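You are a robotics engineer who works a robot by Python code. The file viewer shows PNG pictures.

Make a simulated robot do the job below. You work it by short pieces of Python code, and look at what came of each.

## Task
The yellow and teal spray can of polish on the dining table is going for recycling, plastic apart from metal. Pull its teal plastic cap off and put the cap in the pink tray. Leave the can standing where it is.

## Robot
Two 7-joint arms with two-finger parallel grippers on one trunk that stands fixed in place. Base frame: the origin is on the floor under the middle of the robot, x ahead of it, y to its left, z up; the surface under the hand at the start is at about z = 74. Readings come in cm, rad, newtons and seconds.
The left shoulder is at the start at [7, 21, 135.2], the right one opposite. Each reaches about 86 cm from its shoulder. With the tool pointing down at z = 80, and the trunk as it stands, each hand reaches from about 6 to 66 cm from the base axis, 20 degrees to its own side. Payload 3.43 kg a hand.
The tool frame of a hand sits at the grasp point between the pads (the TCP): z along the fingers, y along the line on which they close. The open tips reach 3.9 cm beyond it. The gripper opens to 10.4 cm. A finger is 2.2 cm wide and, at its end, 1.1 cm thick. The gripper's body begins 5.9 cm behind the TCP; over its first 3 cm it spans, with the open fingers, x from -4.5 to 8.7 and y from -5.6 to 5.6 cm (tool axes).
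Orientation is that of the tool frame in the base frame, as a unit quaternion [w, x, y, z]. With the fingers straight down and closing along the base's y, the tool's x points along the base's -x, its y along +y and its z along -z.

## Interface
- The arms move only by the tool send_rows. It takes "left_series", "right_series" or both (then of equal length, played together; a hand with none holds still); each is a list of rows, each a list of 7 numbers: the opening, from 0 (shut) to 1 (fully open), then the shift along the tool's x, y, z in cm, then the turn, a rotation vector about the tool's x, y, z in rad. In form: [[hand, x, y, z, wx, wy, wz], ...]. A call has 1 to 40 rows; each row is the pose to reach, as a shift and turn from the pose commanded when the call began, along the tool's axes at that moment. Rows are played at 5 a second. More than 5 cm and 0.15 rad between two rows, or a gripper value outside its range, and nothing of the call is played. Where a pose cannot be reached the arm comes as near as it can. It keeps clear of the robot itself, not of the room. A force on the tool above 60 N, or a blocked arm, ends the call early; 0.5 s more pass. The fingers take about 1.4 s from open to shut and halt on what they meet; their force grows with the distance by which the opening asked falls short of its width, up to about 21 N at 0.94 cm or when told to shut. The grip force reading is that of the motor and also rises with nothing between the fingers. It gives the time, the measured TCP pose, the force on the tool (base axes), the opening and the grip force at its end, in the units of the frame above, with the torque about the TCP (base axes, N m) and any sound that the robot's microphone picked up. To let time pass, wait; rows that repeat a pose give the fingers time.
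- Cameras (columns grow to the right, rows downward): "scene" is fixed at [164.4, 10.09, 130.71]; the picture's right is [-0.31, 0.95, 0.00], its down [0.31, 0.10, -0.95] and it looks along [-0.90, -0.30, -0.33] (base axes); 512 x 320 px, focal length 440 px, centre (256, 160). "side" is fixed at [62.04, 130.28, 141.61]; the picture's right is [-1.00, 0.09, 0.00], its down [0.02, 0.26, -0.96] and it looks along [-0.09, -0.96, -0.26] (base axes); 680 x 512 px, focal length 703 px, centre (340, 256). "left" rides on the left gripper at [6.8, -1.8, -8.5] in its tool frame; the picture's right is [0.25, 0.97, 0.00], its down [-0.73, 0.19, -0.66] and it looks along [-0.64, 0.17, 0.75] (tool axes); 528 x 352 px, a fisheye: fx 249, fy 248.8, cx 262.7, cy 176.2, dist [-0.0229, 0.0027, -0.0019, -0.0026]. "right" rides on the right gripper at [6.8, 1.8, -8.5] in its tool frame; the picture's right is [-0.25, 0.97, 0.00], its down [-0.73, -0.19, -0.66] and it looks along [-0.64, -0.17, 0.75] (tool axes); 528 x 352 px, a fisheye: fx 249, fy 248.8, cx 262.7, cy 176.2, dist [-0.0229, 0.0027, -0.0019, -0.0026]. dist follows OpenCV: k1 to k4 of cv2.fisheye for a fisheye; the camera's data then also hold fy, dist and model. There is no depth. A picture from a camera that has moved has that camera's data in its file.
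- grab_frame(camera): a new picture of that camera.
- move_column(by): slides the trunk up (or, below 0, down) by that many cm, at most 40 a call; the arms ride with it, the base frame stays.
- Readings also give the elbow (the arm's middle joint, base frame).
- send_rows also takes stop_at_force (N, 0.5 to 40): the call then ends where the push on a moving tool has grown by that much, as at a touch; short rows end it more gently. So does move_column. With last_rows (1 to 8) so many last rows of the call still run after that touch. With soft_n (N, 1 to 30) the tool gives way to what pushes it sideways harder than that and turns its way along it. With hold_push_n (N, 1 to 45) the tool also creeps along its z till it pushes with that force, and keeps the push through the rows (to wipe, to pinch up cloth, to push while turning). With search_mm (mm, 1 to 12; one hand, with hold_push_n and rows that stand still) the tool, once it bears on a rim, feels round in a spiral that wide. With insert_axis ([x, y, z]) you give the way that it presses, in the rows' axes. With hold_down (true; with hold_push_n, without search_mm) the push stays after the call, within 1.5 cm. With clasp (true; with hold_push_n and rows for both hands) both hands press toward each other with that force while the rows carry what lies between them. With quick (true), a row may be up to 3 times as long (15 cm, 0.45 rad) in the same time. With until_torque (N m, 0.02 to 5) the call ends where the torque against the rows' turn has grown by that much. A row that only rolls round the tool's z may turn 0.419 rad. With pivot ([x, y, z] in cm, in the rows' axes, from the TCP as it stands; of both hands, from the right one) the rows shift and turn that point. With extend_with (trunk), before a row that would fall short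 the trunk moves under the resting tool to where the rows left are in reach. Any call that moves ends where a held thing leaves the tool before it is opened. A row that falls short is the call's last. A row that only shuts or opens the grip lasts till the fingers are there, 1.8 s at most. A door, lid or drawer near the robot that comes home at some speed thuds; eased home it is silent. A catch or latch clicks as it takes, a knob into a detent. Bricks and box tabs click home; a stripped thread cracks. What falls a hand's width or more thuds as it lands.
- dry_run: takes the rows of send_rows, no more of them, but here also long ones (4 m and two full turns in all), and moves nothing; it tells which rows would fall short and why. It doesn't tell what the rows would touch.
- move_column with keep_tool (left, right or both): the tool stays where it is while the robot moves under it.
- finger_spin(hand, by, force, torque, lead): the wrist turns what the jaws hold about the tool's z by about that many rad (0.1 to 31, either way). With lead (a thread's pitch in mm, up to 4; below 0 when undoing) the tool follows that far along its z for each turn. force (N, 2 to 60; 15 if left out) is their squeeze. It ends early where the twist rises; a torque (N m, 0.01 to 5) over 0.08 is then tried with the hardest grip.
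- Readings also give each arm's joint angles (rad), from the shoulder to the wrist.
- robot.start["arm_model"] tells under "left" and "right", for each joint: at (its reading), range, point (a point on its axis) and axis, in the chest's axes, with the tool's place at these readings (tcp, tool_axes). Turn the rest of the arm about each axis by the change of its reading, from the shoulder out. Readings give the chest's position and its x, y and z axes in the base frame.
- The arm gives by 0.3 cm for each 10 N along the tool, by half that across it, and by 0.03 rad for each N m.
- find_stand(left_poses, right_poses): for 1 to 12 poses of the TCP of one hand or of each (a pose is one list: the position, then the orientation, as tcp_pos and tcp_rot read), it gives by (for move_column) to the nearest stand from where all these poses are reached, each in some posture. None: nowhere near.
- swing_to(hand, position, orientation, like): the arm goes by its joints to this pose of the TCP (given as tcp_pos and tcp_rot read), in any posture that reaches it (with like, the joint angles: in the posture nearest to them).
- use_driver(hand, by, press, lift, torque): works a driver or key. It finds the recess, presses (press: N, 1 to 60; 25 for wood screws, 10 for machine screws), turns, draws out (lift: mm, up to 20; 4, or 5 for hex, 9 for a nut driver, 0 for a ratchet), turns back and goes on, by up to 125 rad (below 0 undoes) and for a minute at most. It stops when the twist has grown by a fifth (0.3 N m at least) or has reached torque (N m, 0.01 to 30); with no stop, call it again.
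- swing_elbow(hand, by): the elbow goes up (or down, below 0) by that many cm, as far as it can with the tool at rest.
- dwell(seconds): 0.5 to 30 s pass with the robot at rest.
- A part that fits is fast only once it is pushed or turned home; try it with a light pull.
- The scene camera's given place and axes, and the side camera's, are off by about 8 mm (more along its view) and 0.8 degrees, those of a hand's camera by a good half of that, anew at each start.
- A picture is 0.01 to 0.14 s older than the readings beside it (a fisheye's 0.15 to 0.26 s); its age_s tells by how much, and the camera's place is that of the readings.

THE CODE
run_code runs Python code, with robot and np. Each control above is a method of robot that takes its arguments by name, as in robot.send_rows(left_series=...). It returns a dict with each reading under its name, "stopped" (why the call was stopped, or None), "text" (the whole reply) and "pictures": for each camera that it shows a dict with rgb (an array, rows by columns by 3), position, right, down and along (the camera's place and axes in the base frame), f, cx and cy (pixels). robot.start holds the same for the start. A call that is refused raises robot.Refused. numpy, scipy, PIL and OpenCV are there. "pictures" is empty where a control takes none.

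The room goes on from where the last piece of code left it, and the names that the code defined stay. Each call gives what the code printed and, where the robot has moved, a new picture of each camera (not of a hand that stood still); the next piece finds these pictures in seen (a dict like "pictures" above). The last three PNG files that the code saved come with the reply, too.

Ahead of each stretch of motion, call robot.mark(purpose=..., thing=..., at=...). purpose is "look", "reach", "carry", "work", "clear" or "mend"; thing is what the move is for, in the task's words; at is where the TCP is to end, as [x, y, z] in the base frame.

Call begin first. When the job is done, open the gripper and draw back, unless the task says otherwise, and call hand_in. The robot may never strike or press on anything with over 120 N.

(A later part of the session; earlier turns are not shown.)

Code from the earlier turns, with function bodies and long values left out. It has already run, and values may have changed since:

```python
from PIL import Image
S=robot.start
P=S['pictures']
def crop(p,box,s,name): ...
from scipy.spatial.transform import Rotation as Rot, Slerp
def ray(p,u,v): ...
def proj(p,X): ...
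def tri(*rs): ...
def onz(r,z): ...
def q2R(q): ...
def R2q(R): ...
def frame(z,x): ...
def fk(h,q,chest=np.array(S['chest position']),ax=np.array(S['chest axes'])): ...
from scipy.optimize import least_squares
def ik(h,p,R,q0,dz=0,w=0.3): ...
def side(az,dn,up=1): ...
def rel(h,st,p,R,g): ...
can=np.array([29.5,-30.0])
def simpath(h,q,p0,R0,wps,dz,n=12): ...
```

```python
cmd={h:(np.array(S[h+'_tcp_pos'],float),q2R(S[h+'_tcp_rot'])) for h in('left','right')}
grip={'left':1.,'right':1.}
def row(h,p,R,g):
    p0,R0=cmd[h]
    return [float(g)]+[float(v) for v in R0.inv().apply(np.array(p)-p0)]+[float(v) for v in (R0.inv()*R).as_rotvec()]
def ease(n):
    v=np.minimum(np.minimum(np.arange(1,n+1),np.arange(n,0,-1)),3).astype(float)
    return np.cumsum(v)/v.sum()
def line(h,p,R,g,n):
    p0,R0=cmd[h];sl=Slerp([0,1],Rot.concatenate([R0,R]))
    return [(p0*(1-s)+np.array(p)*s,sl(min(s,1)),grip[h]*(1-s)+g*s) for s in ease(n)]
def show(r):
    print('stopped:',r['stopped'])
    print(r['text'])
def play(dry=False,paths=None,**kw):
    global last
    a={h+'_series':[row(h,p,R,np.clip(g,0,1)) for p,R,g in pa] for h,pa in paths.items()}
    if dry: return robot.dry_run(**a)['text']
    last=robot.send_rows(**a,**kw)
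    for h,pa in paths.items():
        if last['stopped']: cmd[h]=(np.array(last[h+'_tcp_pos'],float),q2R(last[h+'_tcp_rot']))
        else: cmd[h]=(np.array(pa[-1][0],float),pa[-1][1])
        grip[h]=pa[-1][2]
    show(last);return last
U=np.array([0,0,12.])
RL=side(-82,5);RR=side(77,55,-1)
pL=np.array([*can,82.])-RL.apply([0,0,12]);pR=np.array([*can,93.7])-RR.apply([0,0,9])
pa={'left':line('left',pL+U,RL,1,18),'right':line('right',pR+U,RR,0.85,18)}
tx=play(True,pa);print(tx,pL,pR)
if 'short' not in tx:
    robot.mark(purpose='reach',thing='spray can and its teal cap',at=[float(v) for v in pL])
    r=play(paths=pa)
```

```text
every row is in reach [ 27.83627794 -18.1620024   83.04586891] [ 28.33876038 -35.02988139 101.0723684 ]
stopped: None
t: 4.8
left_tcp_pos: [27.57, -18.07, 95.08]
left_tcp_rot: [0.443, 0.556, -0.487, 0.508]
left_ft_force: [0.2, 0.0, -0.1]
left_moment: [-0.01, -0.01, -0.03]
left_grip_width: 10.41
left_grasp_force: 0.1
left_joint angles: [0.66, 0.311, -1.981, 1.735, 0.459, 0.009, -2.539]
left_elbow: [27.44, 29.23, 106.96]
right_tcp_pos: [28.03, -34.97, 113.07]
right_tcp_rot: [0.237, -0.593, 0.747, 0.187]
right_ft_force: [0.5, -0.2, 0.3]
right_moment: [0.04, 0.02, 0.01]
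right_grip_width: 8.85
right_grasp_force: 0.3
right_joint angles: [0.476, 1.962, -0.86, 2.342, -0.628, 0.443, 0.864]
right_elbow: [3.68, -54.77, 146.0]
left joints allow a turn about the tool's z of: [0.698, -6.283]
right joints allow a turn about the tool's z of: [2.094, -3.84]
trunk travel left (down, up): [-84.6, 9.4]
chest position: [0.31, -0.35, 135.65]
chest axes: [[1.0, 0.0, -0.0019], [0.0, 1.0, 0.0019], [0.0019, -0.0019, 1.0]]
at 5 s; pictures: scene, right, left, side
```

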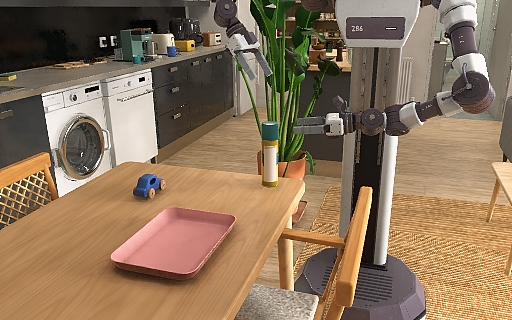

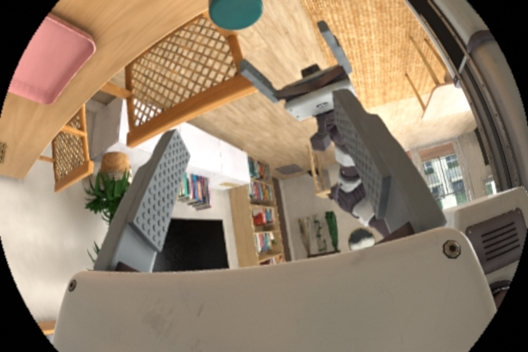

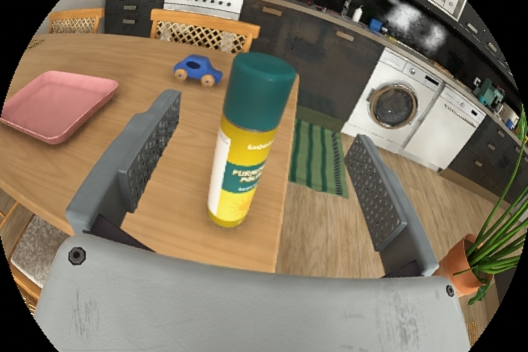

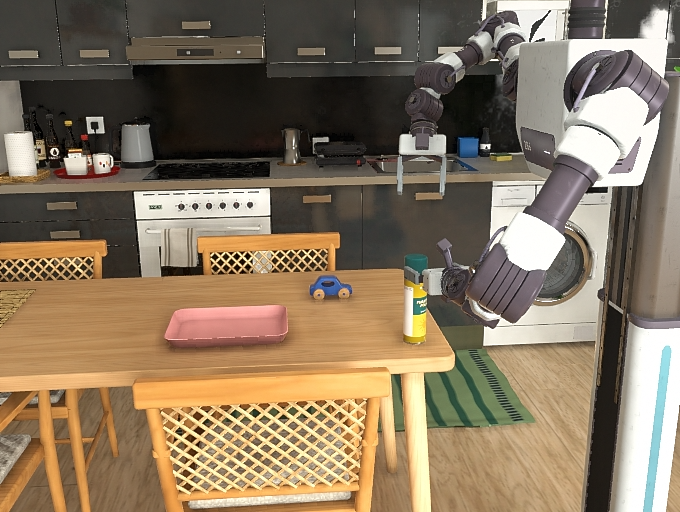

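```python
V1=dict(seen)
robot.mark(purpose='reach',thing='spray can and its teal cap',at=[27.6,-18.1,83.1])
last=robot.move_column(by=-12);show(last)
for h in cmd: cmd[h]=(np.array(last[h+'_tcp_pos'],float),cmd[h][1])
```

```text
stopped: None
t: 6.9
left_tcp_pos: [27.64, -17.98, 83.12]
left_tcp_rot: [0.442, 0.556, -0.485, 0.509]
left_ft_force: [-0.4, -0.4, 0.1]
left_moment: [0.01, 0.01, -0.02]
left_grip_width: 10.41
left_grasp_force: 0.1
left_joint angles: [0.663, 0.309, -1.984, 1.737, 0.463, 0.007, -2.538]
left_elbow: [27.29, 29.0, 95.05]
right_tcp_pos: [27.89, -34.93, 101.2]
right_tcp_rot: [0.237, -0.593, 0.747, 0.187]
right_ft_force: [-0.2, 0.4, -0.5]
right_moment: [-0.02, 0.04, -0.02]
right_grip_width: 8.85
right_grasp_force: 0.2
right_joint angles: [0.48, 1.963, -0.86, 2.344, -0.628, 0.447, 0.866]
right_elbow: [3.39, -54.62, 134.07]
trunk travel left (down, up): [-72.6, 21.4]
chest position: [0.21, -0.17, 123.75]
chest axes: [[1.0, 0.0, -0.0019], [0.0, 1.0, 0.0018], [0.0019, -0.0018, 1.0]]
at 7 s; pictures: scene, right, left, side
```

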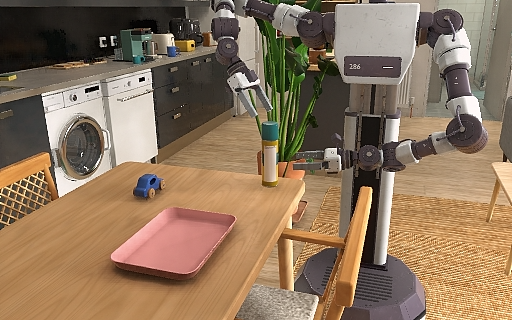

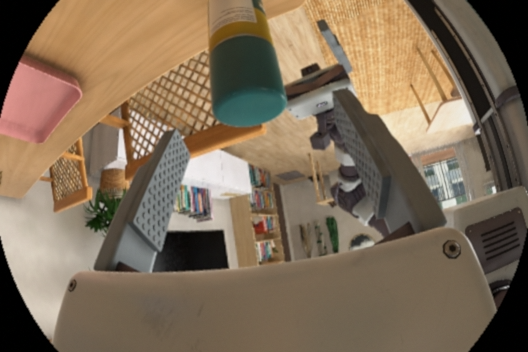

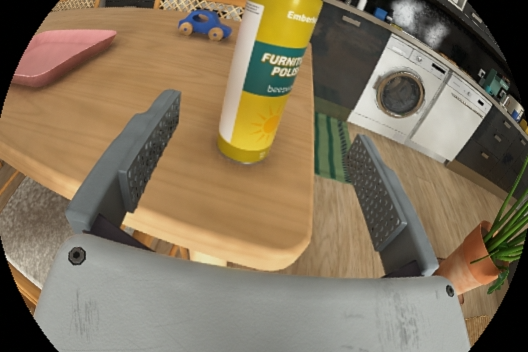

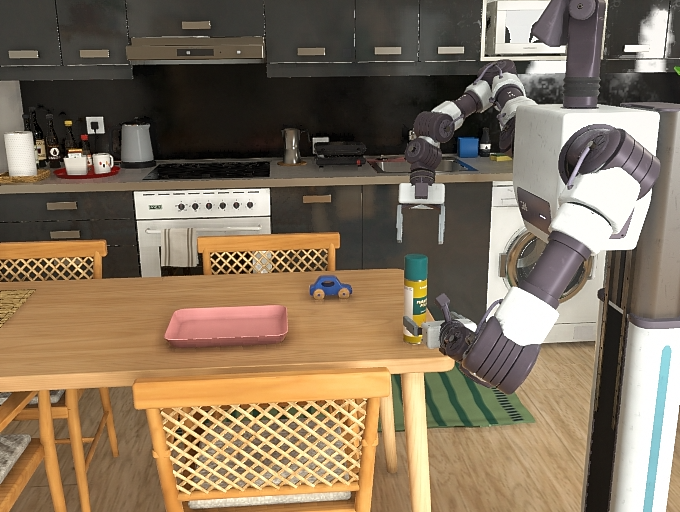

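```python
V2=dict(seen)
from PIL import ImageDraw
def circ(c,r,z,n=90):
    a=np.linspace(0,2*np.pi,n);return np.stack([c[0]+r*np.cos(a),c[1]+r*np.sin(a),np.full(n,z)],1)
def ov(p,box,s,curves,name=None):
    im=Image.fromarray(p['rgb']).crop(box);im=im.resize((im.width*s,im.height*s),Image.BICUBIC);d=ImageDraw.Draw(im)
    for c in curves:
        uv=(proj(p,c)+0.5-np.array(box[:2]))*s
        for u,v in uv: d.ellipse([u-1,v-1,u+1,v+1],fill=(255,0,0))
    if name: im.save(name)
    return im
cs=[circ(can,2.65,z) for z in(74.3,90.5,95.9)]
ov(V1['left'],(170,40,340,240),5,cs,'a.png')
ov(V2['left'],(180,0,350,200),5,cs,'b.png')
ov(V2['right'],(170,0,340,150),6,cs,'c.png')
```

```text
at 7 s; pictures: a.png, b.png, c.png
```

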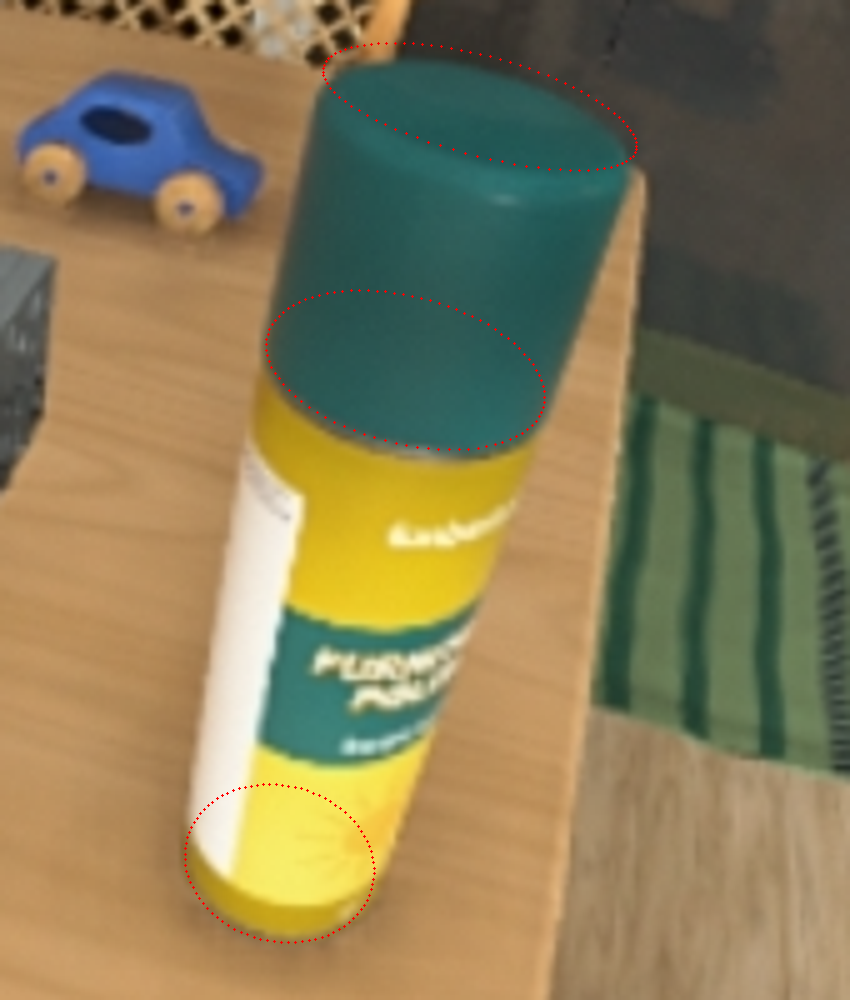

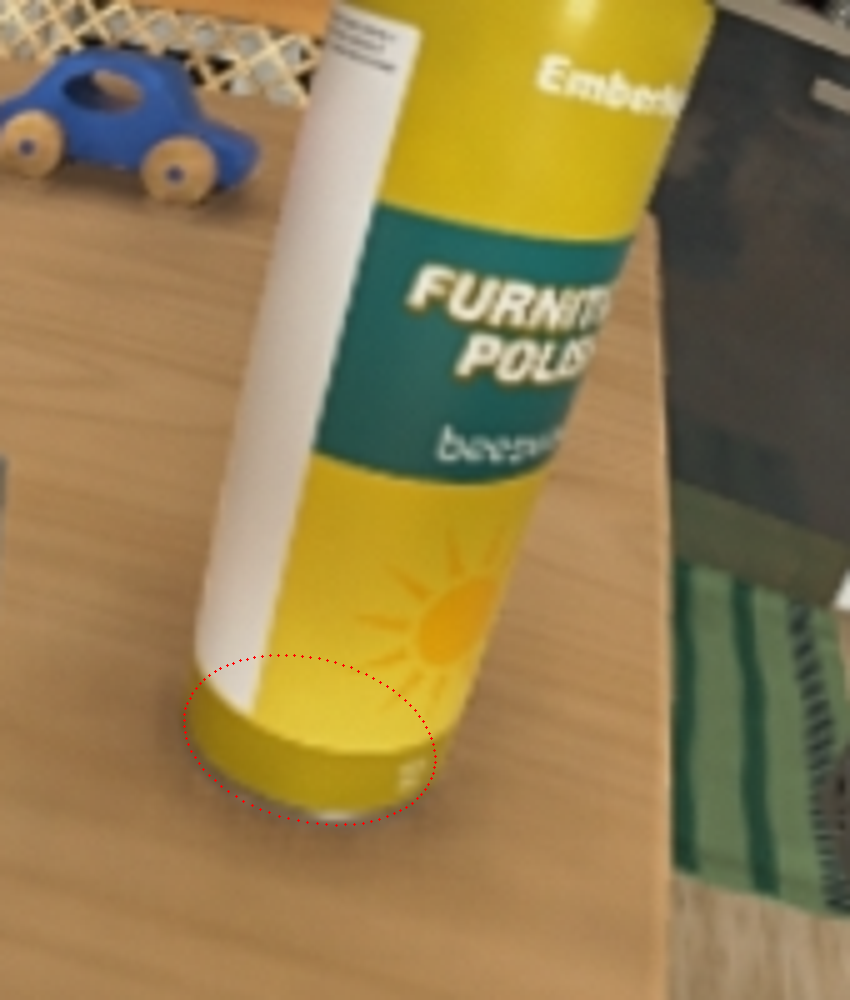

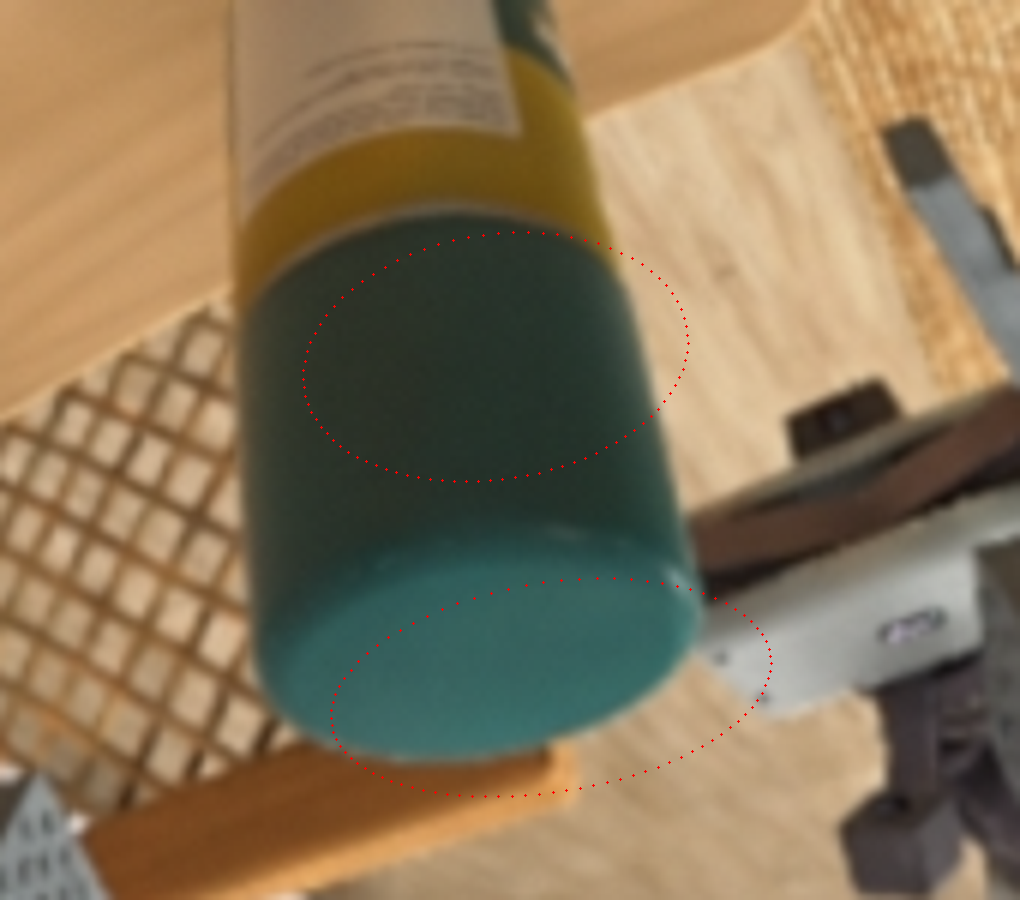

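```python
def toolcam(p,st,h):
    R=q2R(st[h+'_tcp_rot']).inv();q=dict(p)
    q['position']=R.apply(p['position']-np.array(st[h+'_tcp_pos']))
    for k in('right','down','along'): q[k]=R.apply(p[k])
    return q
TL=toolcam(V2['left'],last,'left');TR=toolcam(V2['right'],last,'right');TR0=toolcam(P['right'],S,'right');TL0=toolcam(P['left'],S,'left')
for t in(TL,TL0,TR,TR0): print(t['position'].round(2),t['along'].round(3))
def pad(w):
    o=[]
    for s in(-1,1):
        for x in(-1.1,1.1): o.append(np.array([[x,s*w/2,z] for z in np.arange(3.9,-2.2,-0.5)]))
    return o
def both(t,w,name):
    a=ov(t,(100,75,210,265),6,pad(w));b=ov(t,(320,75,430,265),6,pad(w))
    im=Image.new('RGB',(a.width*2,a.height));im.paste(a,(0,0));im.paste(b,(a.width,0));im.save(name)
both(TL0,10.41,'a.png');both(TR0,10.44,'b.png');both(TR,8.85,'c.png')
```

```text
[ 6.81 -1.77 -8.39] [-0.635  0.168  0.754]
[ 6.73 -1.82 -8.59] [-0.635  0.166  0.755]
[ 6.82  1.71 -8.67] [-0.637 -0.165  0.753]
[ 6.9   1.68 -8.72] [-0.636 -0.166  0.754]
at 7 s; pictures: a.png, b.png, c.png
```

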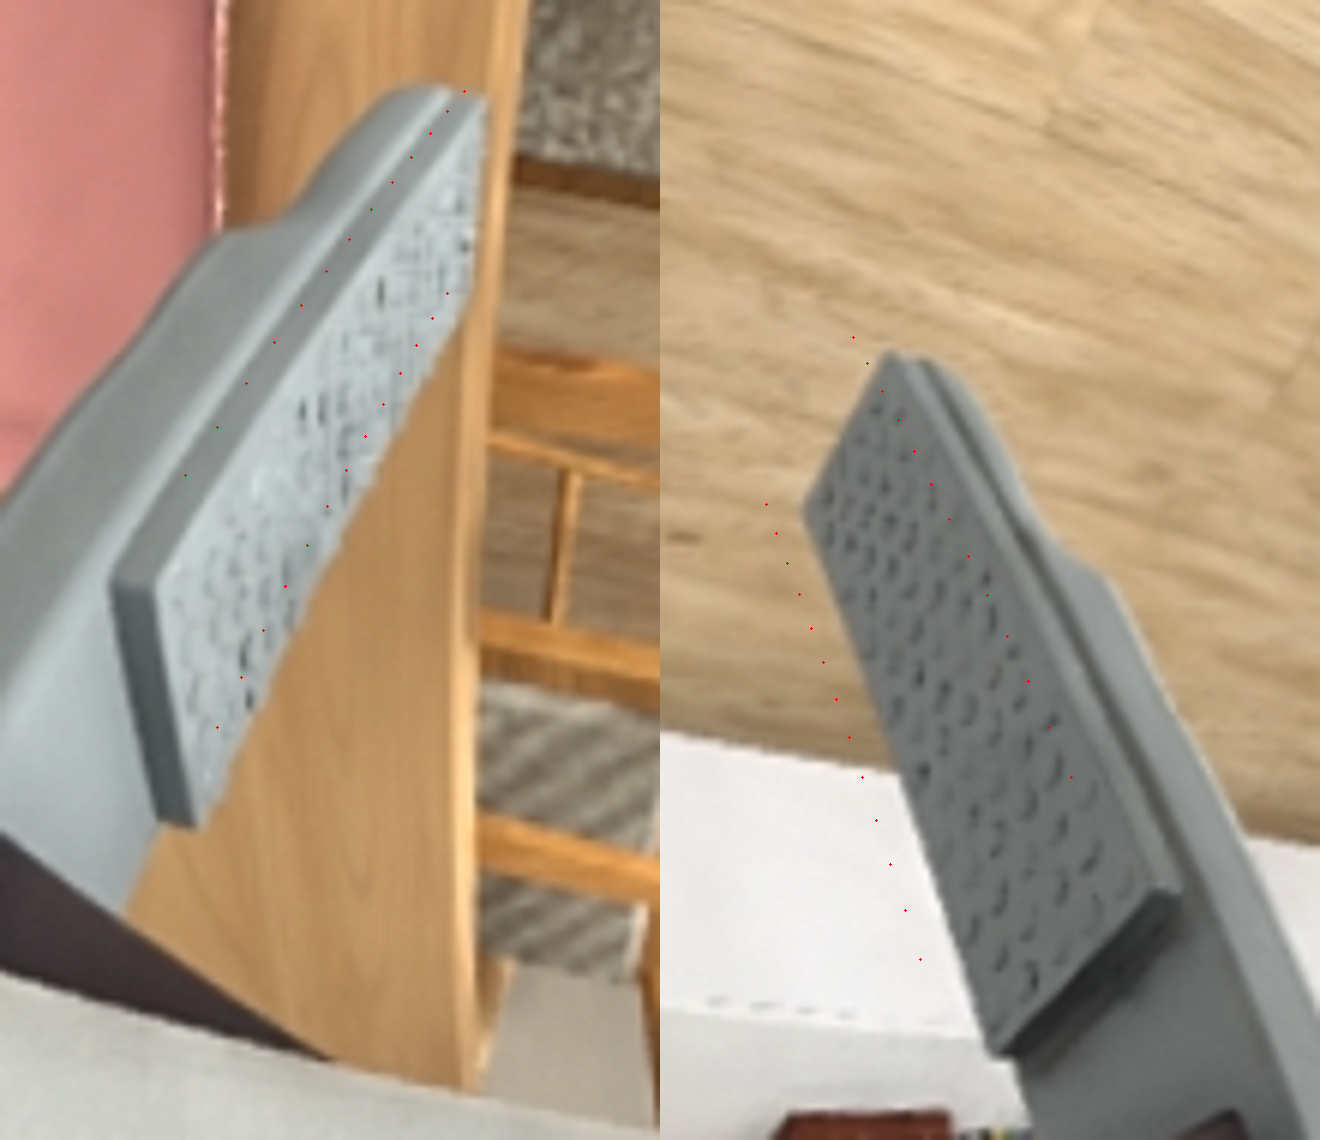

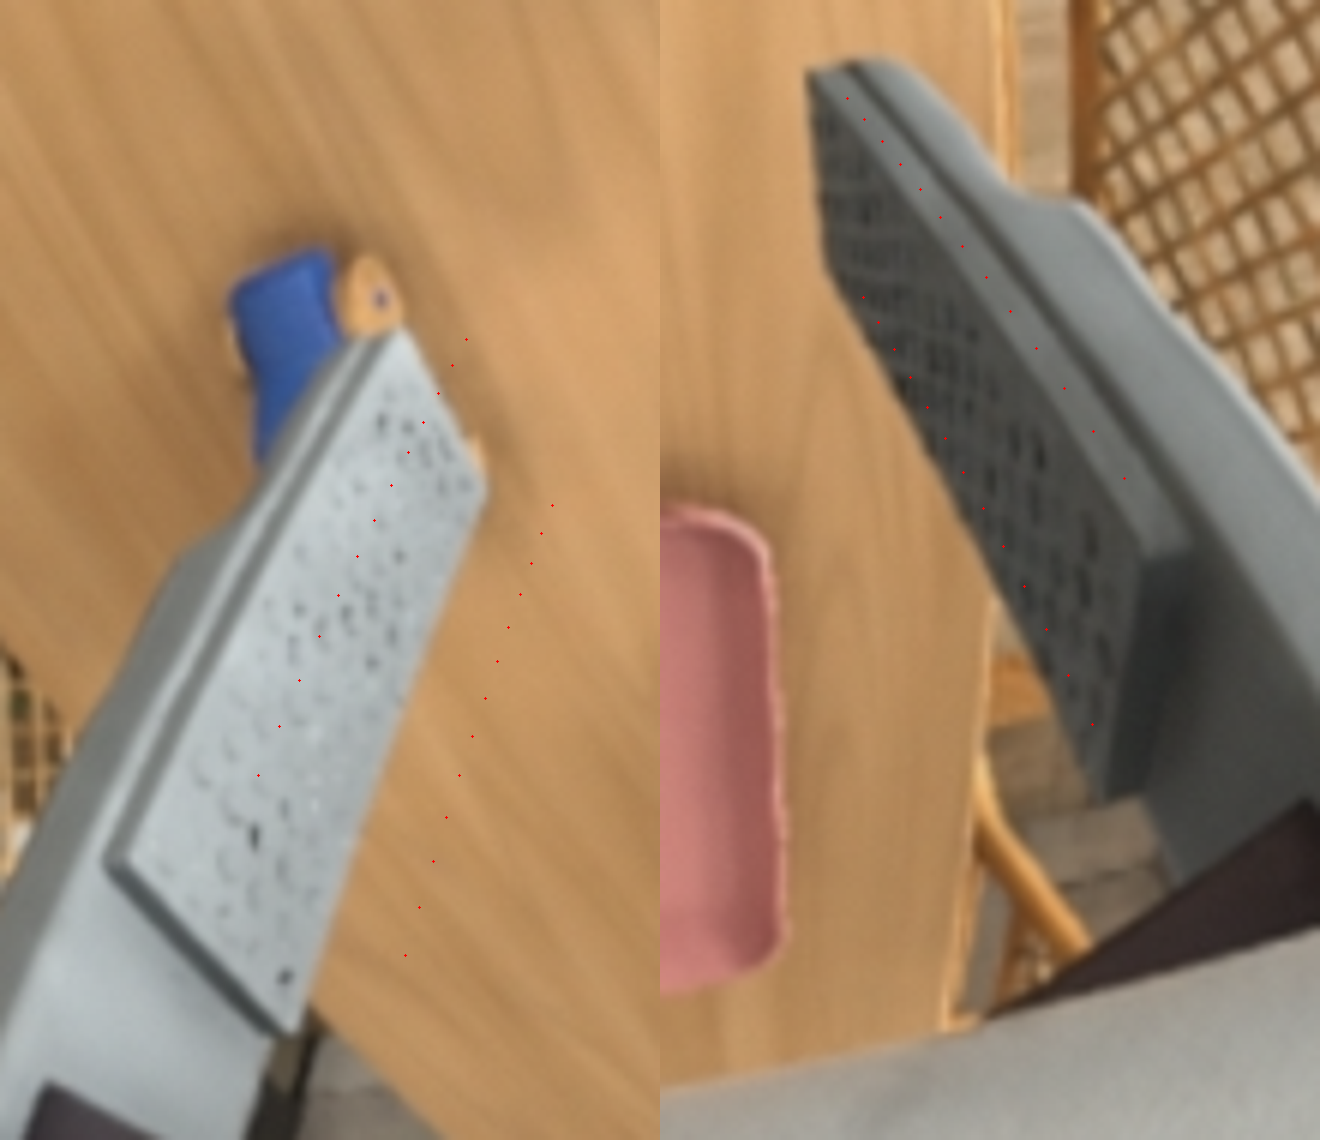

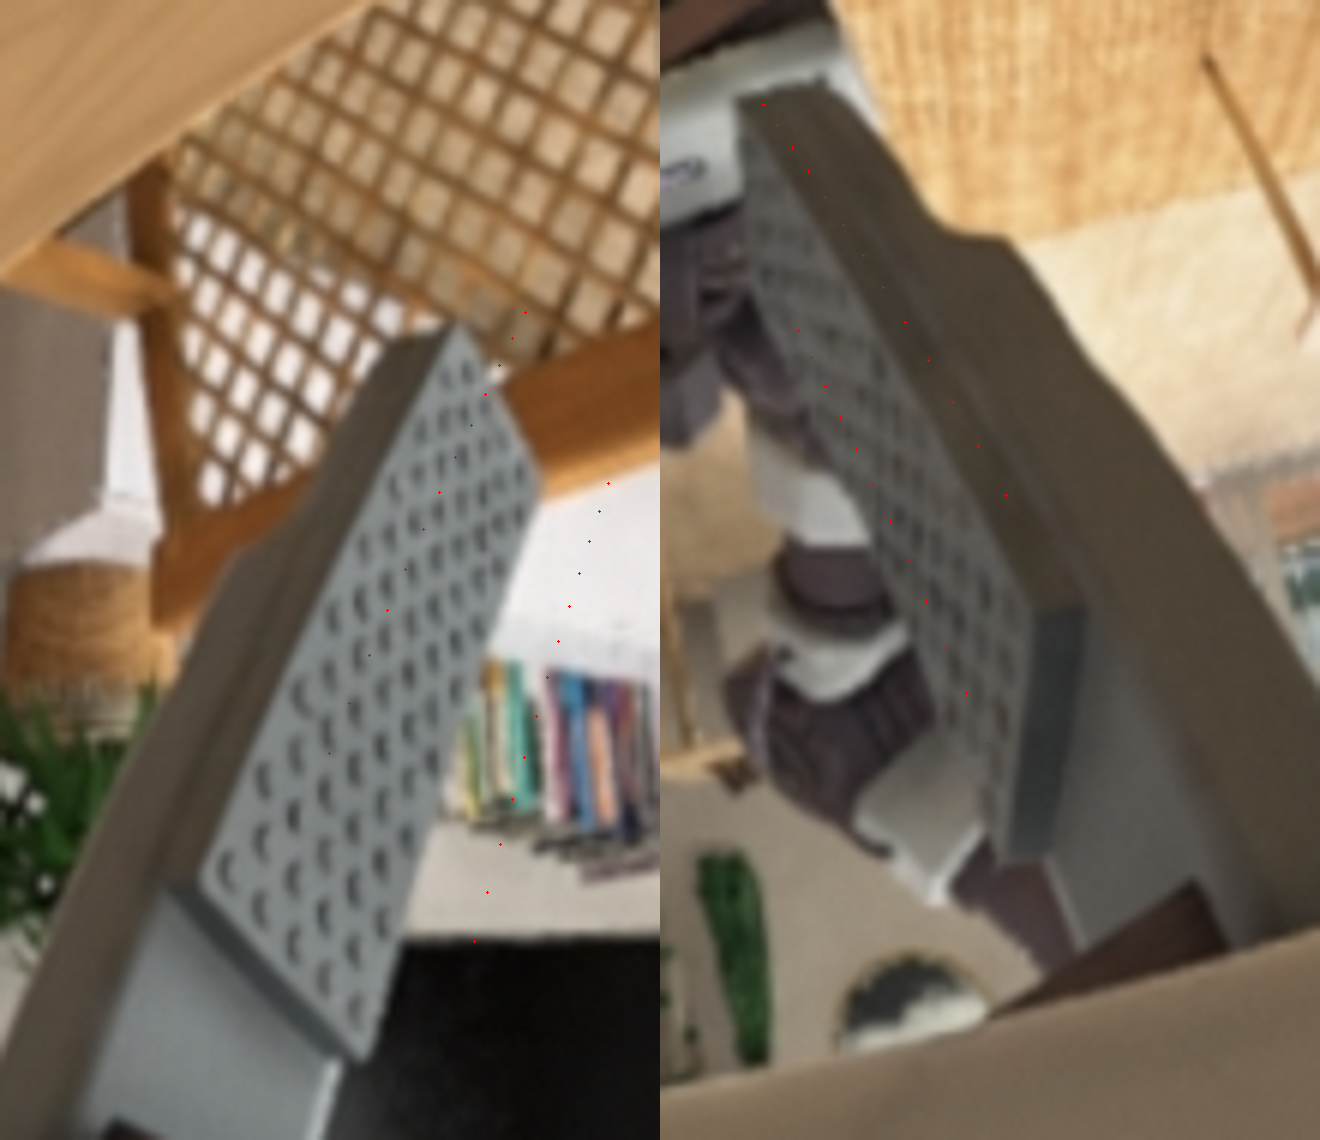

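```python
def px(u,v): return np.array([100+u/6-.5,75+v/6-.5]) if u<660 else np.array([320+(u-660)/6-.5,75+v/6-.5])
# order: (side -1: tip+x, tip-x, base+x, base-x), (side +1 ...)
oL=[(487,98),(470,300),(155,585),(197,828),(888,350),(803,512),(1153,893),(993,1055)]
oR=[(403,328),(488,488),(123,860),(294,1033),(806,72),(826,272),(1143,560),(1105,798)]
oR2=[(462,322),(543,484),(199,880),(364,1063),(735,100),(742,298),(1035,612),(1005,864)]
def adj(p,d):
    q=dict(p);B=np.stack([p['right'],p['down'],p['along']],1)
    q['position']=p['position']+B@d[:3];B2=B@Rot.from_rotvec(d[3:6]).as_matrix()
    q['right'],q['down'],q['along']=B2.T;return q
NL=dict(TL0);NL['position']=np.array([6.8,-1.8,-8.5]);NR=dict(TR0);NR['position']=np.array([6.8,1.8,-8.5])
def corners(w,zt,L,hw): return np.array([[x*hw,s*w/2,z] for s in(-1,1) for z in(zt,zt-L) for x in(1,-1)])
def res(v):
    dl,dr=v[:6],v[6:12];zt,L,hw,dw,z2=v[12:]
    e=[(proj(adj(NL,dl),corners(10.42+dw,zt,L,hw))-[px(*a) for a in oL]).ravel(),
       (proj(adj(NR,dr),corners(10.42+dw,zt,L,hw))-[px(*a) for a in oR]).ravel(),
       (proj(adj(NR,dr),corners(8.85+dw,zt+z2,L,hw))-[px(*a) for a in oR2]).ravel()]
    return np.r_[np.concatenate(e)/0.6,dl[:3]/.4,dl[3:]/.008,dr[:3]/.4,dr[3:]/.008,(zt-3.9)/.1,dw/.2]
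f=least_squares(res,np.r_[np.zeros(12),3.9,7,1.1,0,0]);print(f.x.round(3),np.abs(f.fun[:48]).max()*.6)
DL,DR=f.x[:6],f.x[6:12]
def cp(box,s,pts): return [(box[0]+u/s-.5,box[1]+v/s-.5) for u,v in pts]
sil=[(adj(V1['left'],DL),cp((170,40),5,[(303,160),(272,310),(230,520),(198,740),(612,235),(560,385),(478,600),(415,790)])),
     (adj(V2['left'],DL),cp((180,0),5,[(305,100),(257,330),(205,590),(680,110),(600,330),(490,630)])),
     (adj(V2['right'],DR),cp((170,0),6,[(230,60),(237,280),(246,550),(572,80),(620,275),(682,500)]))]
def r2(v):
    e=[]
    for p,pts in sil:
        for uv in pts:
            o,d=ray(p,*uv);n=np.array([-d[1],d[0]]);n/=np.linalg.norm(n);e.append(abs(n@(v[:2]-o[:2]))-v[2])
    return np.array(e)
g=least_squares(r2,[29.5,-30,2.65]);print(g.x,g.fun.round(2))
can=g.x[:2];cr=g.x[2]
cs=[circ(can,cr,z) for z in(74.3,90.5,95.7)]
ov(sil[0][0],(170,40,340,240),5,cs,'a.png')
ov(sil[1][0],(180,0,350,200),5,cs,'b.png')
ov(sil[2][0],(170,0,340,150),6,cs,'c.png')
```

```text
[-2.720e-01  6.700e-02  1.350e-01  5.000e-03 -6.000e-03 -1.000e-03
  2.780e-01  2.080e-01  2.370e-01 -0.000e+00  1.000e-02 -0.000e+00
  3.894e+00  6.848e+00  1.041e+00  1.500e-02 -2.710e-01] 2.020247359422058
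[ 29.85913765 -30.04356139   2.72961959] [-0.06 -0.04  0.06  0.04  0.01  0.04 -0.06  0.03  0.05 -0.03 -0.01  0.03
  0.02 -0.01  0.01 -0.03  0.01 -0.02 -0.06  0.02]
at 7 s; pictures: a.png, b.png, c.png
```

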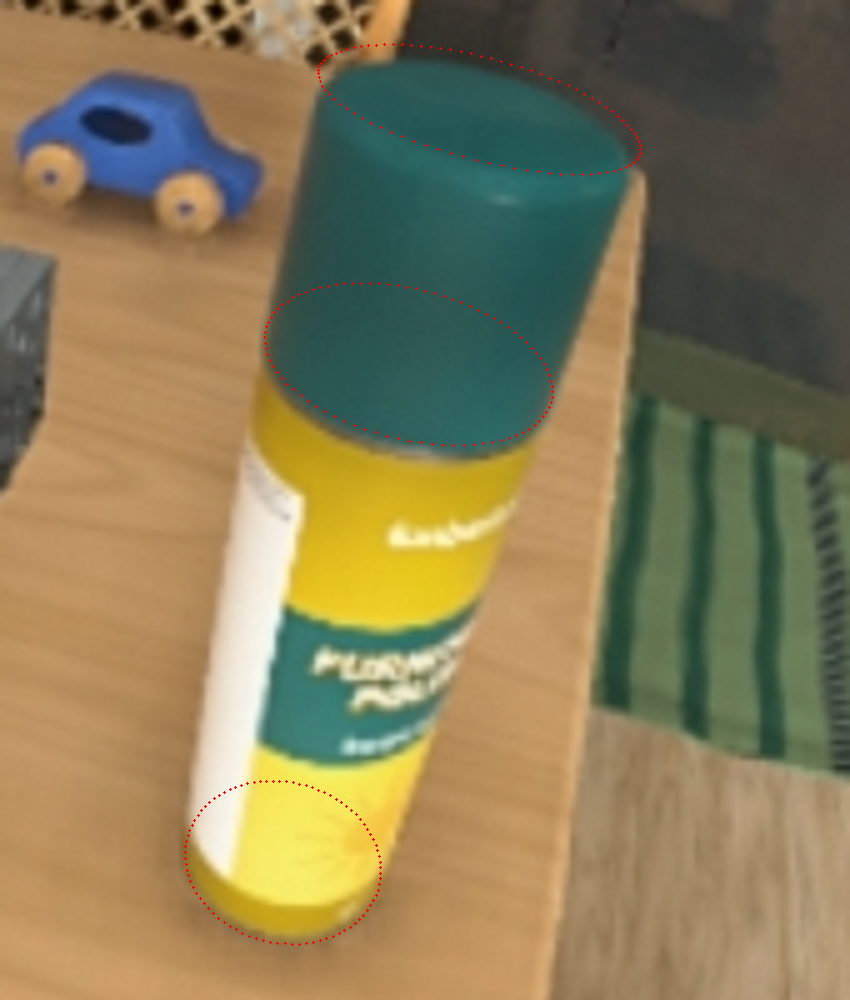

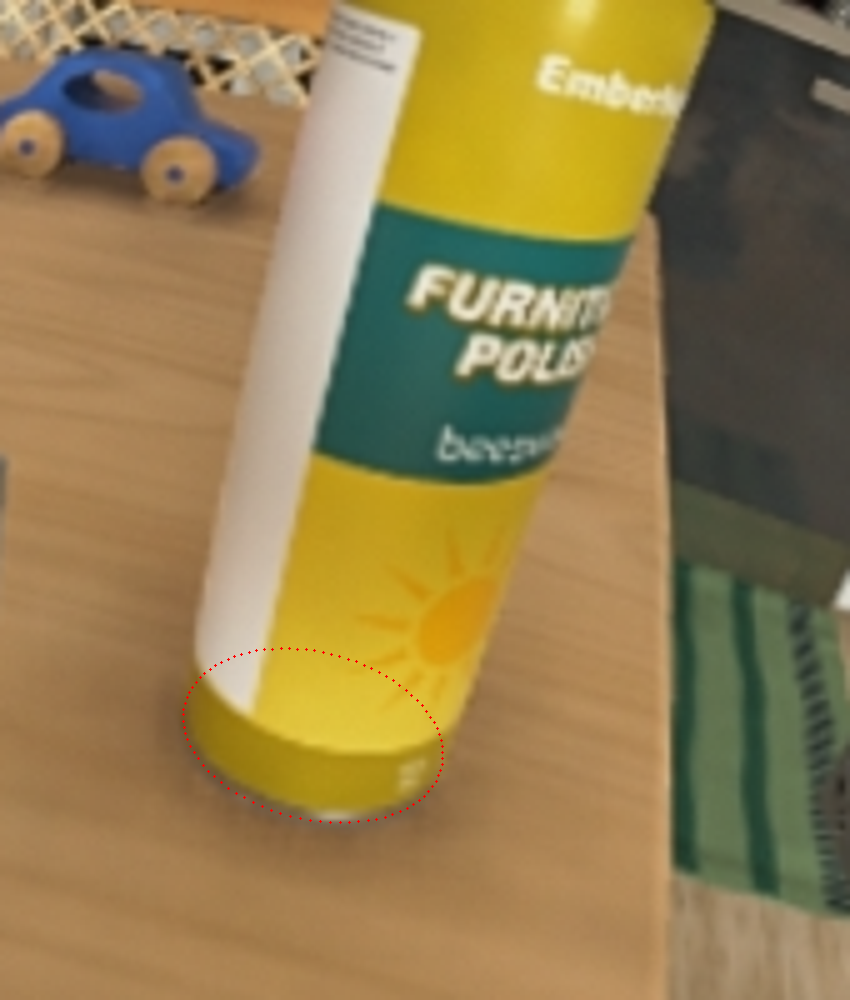

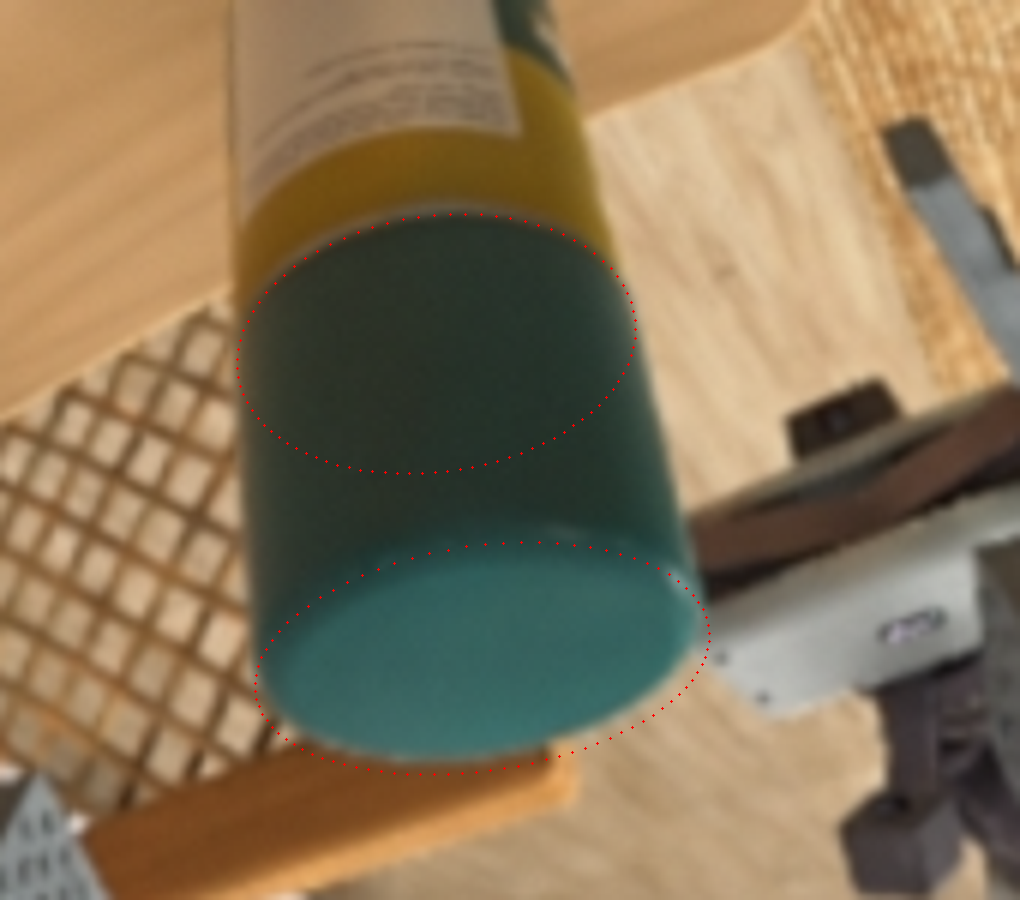

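```python
gL=np.array([*can,82.3])
pa=line('left',gL,RL,0.72,9)
pa+=[(gL,RL,g) for g in(0.64,0.57,0.52,0.47,0.4,0.0)]
print(play(True,{'left':pa}))
robot.mark(purpose='reach',thing='spray can',at=[float(v) for v in gL])
r=play(paths={'left':pa})
```

```text
every row is in reach
stopped: None
t: 11.2
left_tcp_pos: [29.9, -30.02, 82.17]
left_tcp_rot: [0.443, 0.557, -0.484, 0.509]
left_ft_force: [1.4, 0.6, 2.3]
left_mean force: [0.48, 0.08, 1.22]
left_moment: [-0.04, -0.01, 0.05]
left_grip_width: 5.66
left_grasp_force: 21.0
left_joint angles: [0.628, -0.017, -1.894, 1.367, 0.379, 0.021, -2.438]
left_elbow: [27.13, 17.41, 94.09]
right_tcp_pos: [27.97, -34.95, 101.07]
right_tcp_rot: [0.237, -0.593, 0.747, 0.187]
right_ft_force: [0.9, -0.1, -0.3]
right_mean force: [-0.05, -0.1, -0.14]
right_moment: [-0.01, 0.01, 0.02]
right_grip_width: 8.85
right_grasp_force: 0.1
right_joint angles: [0.478, 1.962, -0.86, 2.346, -0.63, 0.443, 0.867]
right_elbow: [3.21, -54.68, 134.07]
left joints allow a turn about the tool's z of: [1.047, -3.84]
trunk travel left (down, up): [-72.6, 21.4]
chest position: [0.2, -0.24, 123.7]
chest axes: [[1.0, 0.0, -0.0021], [0.0, 1.0, 0.0024], [0.0021, -0.0024, 1.0]]
at 11 s; pictures: scene, left, side
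```

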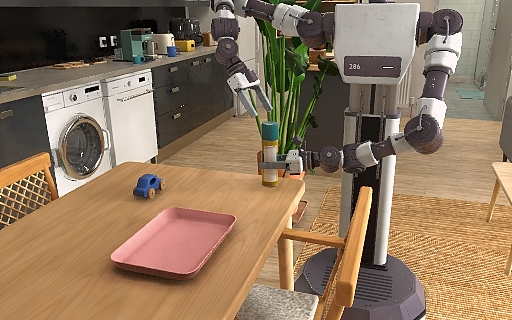

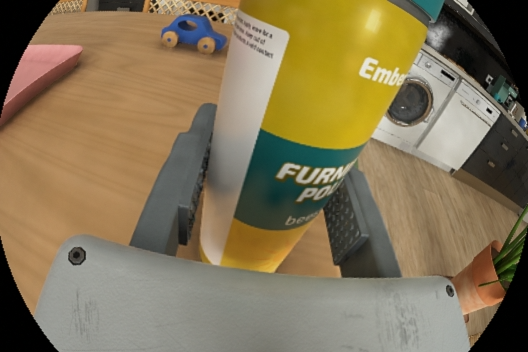

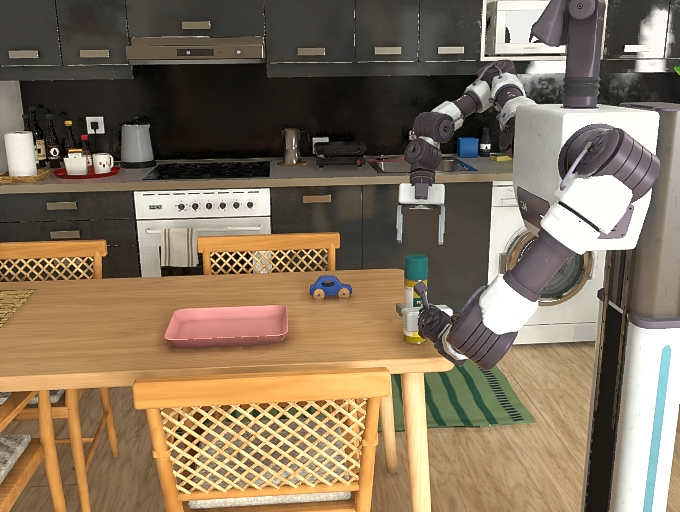

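```python
V3=dict(seen)
fr=robot.grab_frame(camera='right')['pictures']['right']
ov(adj(fr,DR),(170,0,340,150),6,cs,'c.png')
t=adj(NL,DL)
ov(t,(140,90,400,280),5,[corners(5.66,3.0,6.85,1.04)]*1,'a.png')
```

```text
at 11 s; pictures: c.png, a.png
```

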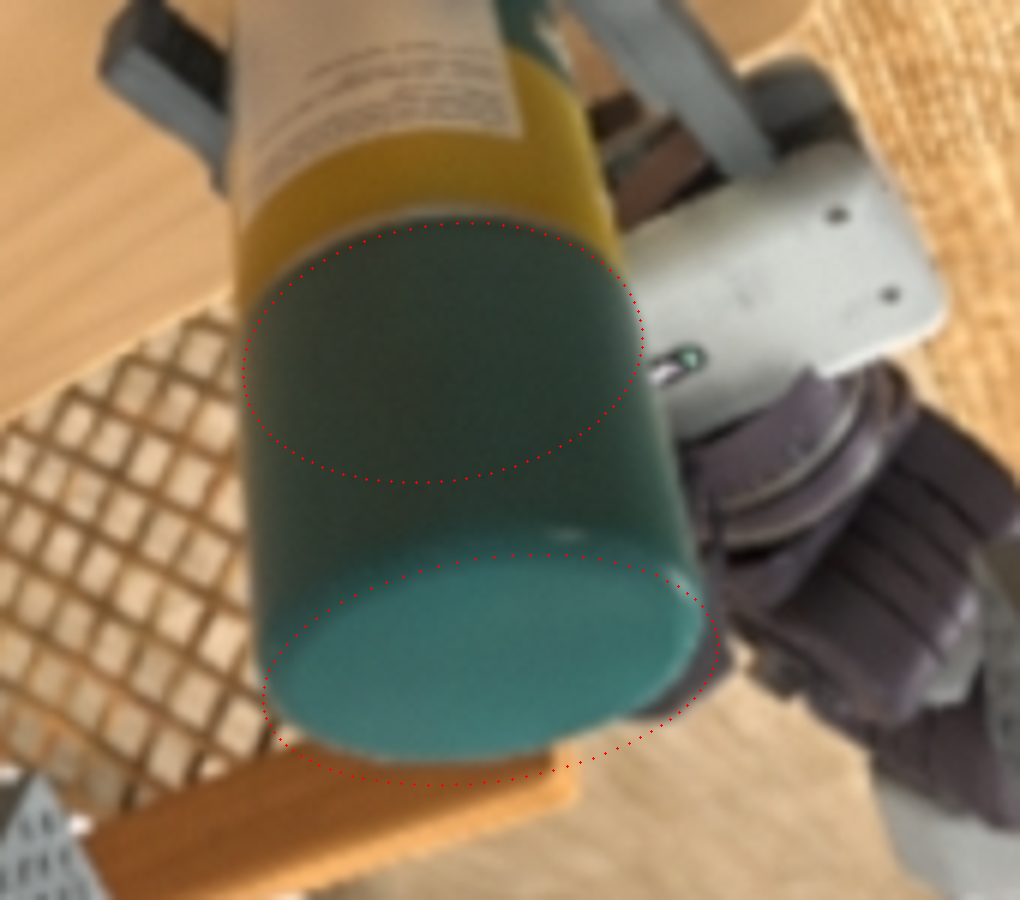

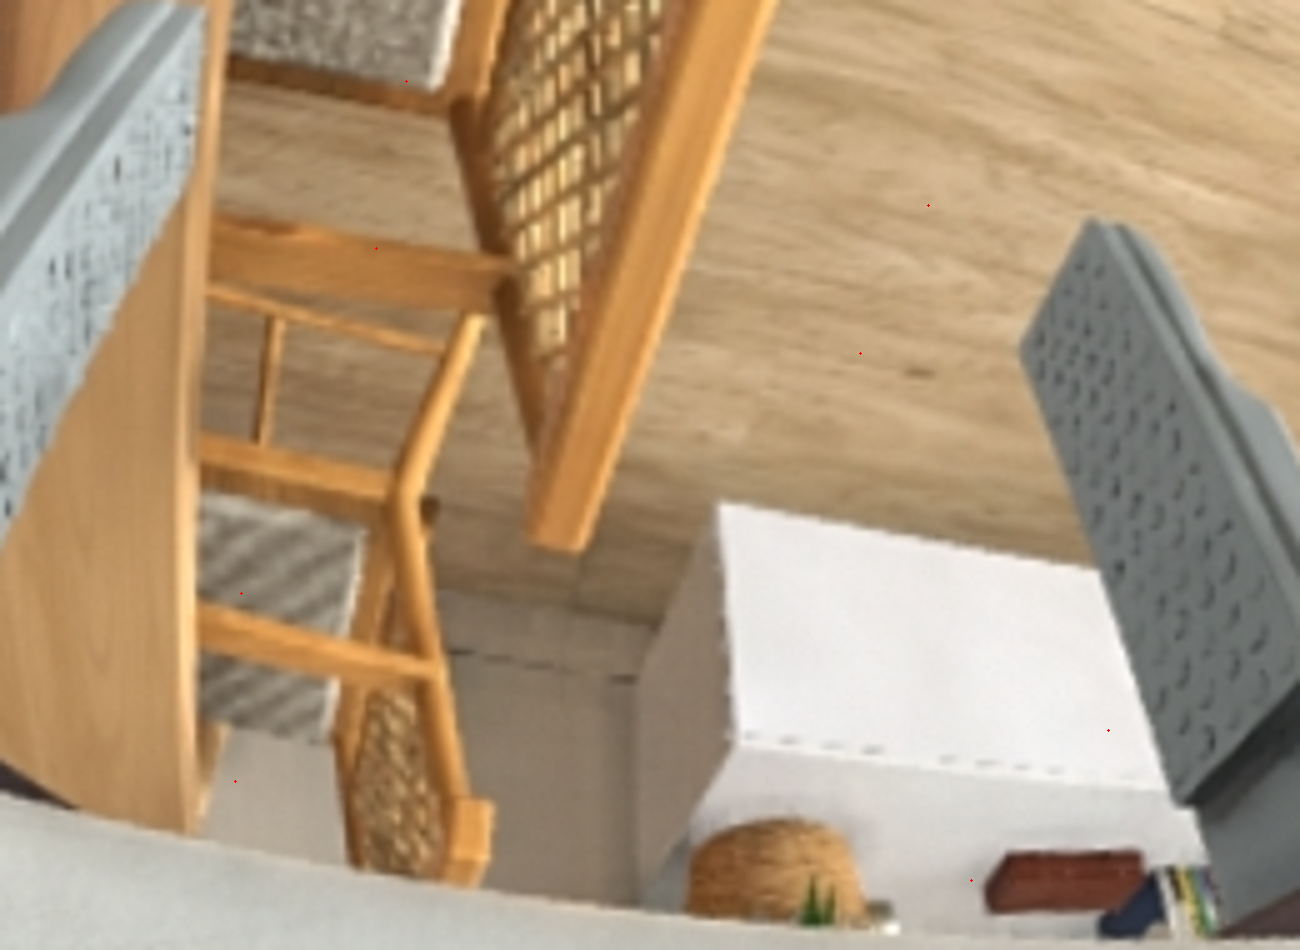

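```python
gR=np.array([can[0]+0.03,can[1],93.35])-RR.apply([0,0,0.8])
pa=line('right',gR,RR,0.72,8)
pa+=[(gR,RR,g) for g in(0.64,0.57,0.52,0.47,0.4,0.0)]
print(play(True,{'right':pa}),gR)
robot.mark(purpose='reach',thing='teal plastic cap',at=[float(v) for v in gR])
r=play(paths={'right':pa})
```

```text
every row is in reach [ 29.78591635 -30.49066196  94.00532164]
stopped: None
t: 15.3
left_tcp_pos: [29.92, -30.04, 82.19]
left_tcp_rot: [0.444, 0.559, -0.483, 0.507]
left_ft_force: [2.5, -1.1, 2.7]
left_mean force: [1.59, -0.23, 2.64]
left_moment: [0.02, 0.26, -0.02]
left_grip_width: 5.66
left_grasp_force: 20.7
left_joint angles: [0.628, -0.017, -1.892, 1.368, 0.375, 0.017, -2.431]
left_elbow: [27.13, 17.41, 94.09]
right_tcp_pos: [29.89, -30.47, 93.96]
right_tcp_rot: [0.234, -0.593, 0.747, 0.189]
right_ft_force: [-2.6, 0.4, -0.5]
right_mean force: [-2.13, 0.55, -0.13]
right_moment: [-0.01, -0.04, 0.02]
right_grip_width: 5.66
right_grasp_force: 20.8
right_joint angles: [0.386, 1.672, -0.812, 2.339, -0.726, 0.175, 0.881]
right_elbow: [8.36, -56.43, 125.58]
right joints allow a turn about the tool's z of: [2.094, -3.84]
trunk travel left (down, up): [-72.6, 21.4]
chest position: [0.21, -0.25, 123.7]
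chest axes: [[1.0, 0.0, -0.0022], [0.0, 1.0, 0.0024], [0.0022, -0.0024, 1.0]]
at 15 s; pictures: scene, right, left, side
```

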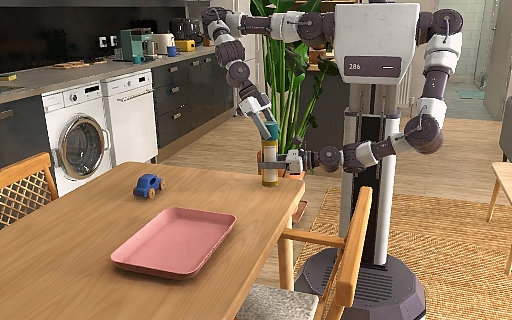

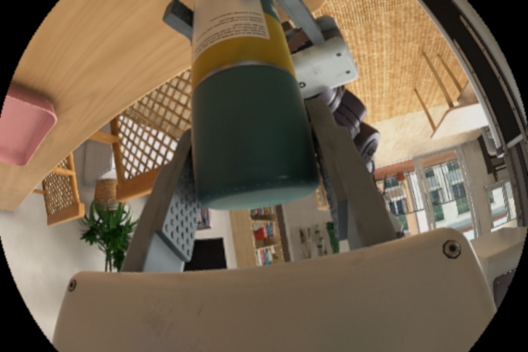

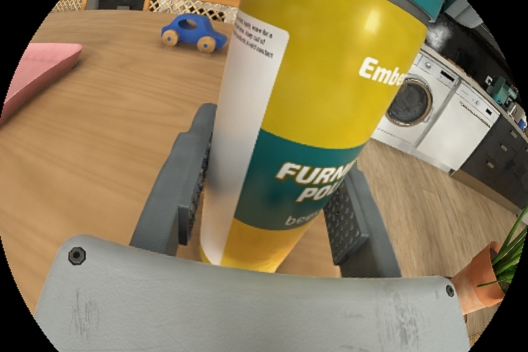

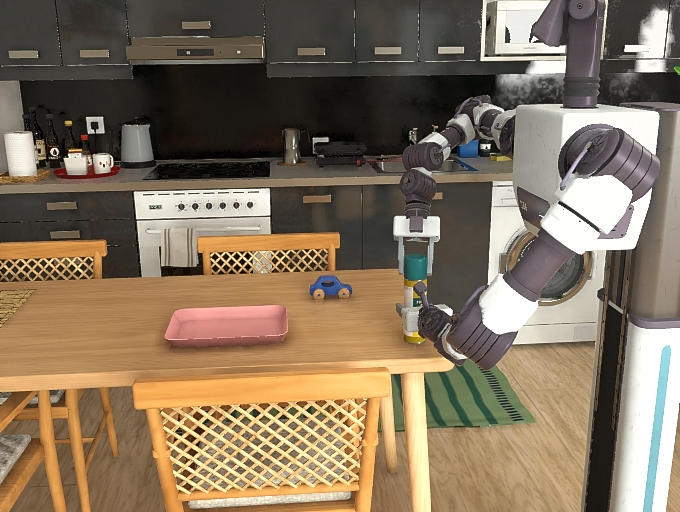

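```python
V4=dict(seen)
pa=[(gR+[0,0,z],RR,0) for z in np.arange(0.2,2.01,0.2)]
robot.mark(purpose='work',thing='teal plastic cap',at=[float(v) for v in gR+[0,0,7]])
r=play(paths={'right':pa})
```

```text
stopped: None
t: 17.7
left_tcp_pos: [29.89, -30.01, 82.18]
left_tcp_rot: [0.443, 0.558, -0.483, 0.509]
left_ft_force: [0.6, 0.8, 1.7]
left_moment: [0.04, 0.03, 0.0]
left_grip_width: 5.66
left_grasp_force: 20.1
left_joint angles: [0.628, -0.017, -1.892, 1.367, 0.377, 0.021, -2.436]
left_elbow: [27.13, 17.41, 94.09]
right_tcp_pos: [29.85, -30.53, 95.86]
right_tcp_rot: [0.234, -0.594, 0.746, 0.189]
right_ft_force: [-1.0, -0.4, -0.3]
right_moment: [-0.01, 0.04, -0.02]
right_grip_width: 5.71
right_grasp_force: 21.0
right_joint angles: [0.412, 1.707, -0.777, 2.363, -0.745, 0.216, 0.925]
right_elbow: [7.98, -56.32, 126.48]
right joints allow a turn about the tool's z of: [1.92, -3.84]
trunk travel left (down, up): [-72.6, 21.4]
chest position: [0.18, -0.23, 123.7]
chest axes: [[1.0, 0.0, -0.0019], [0.0, 1.0, 0.0022], [0.0019, -0.0022, 1.0]]
heard: pop
at 18 s; pictures: scene, right, side
```

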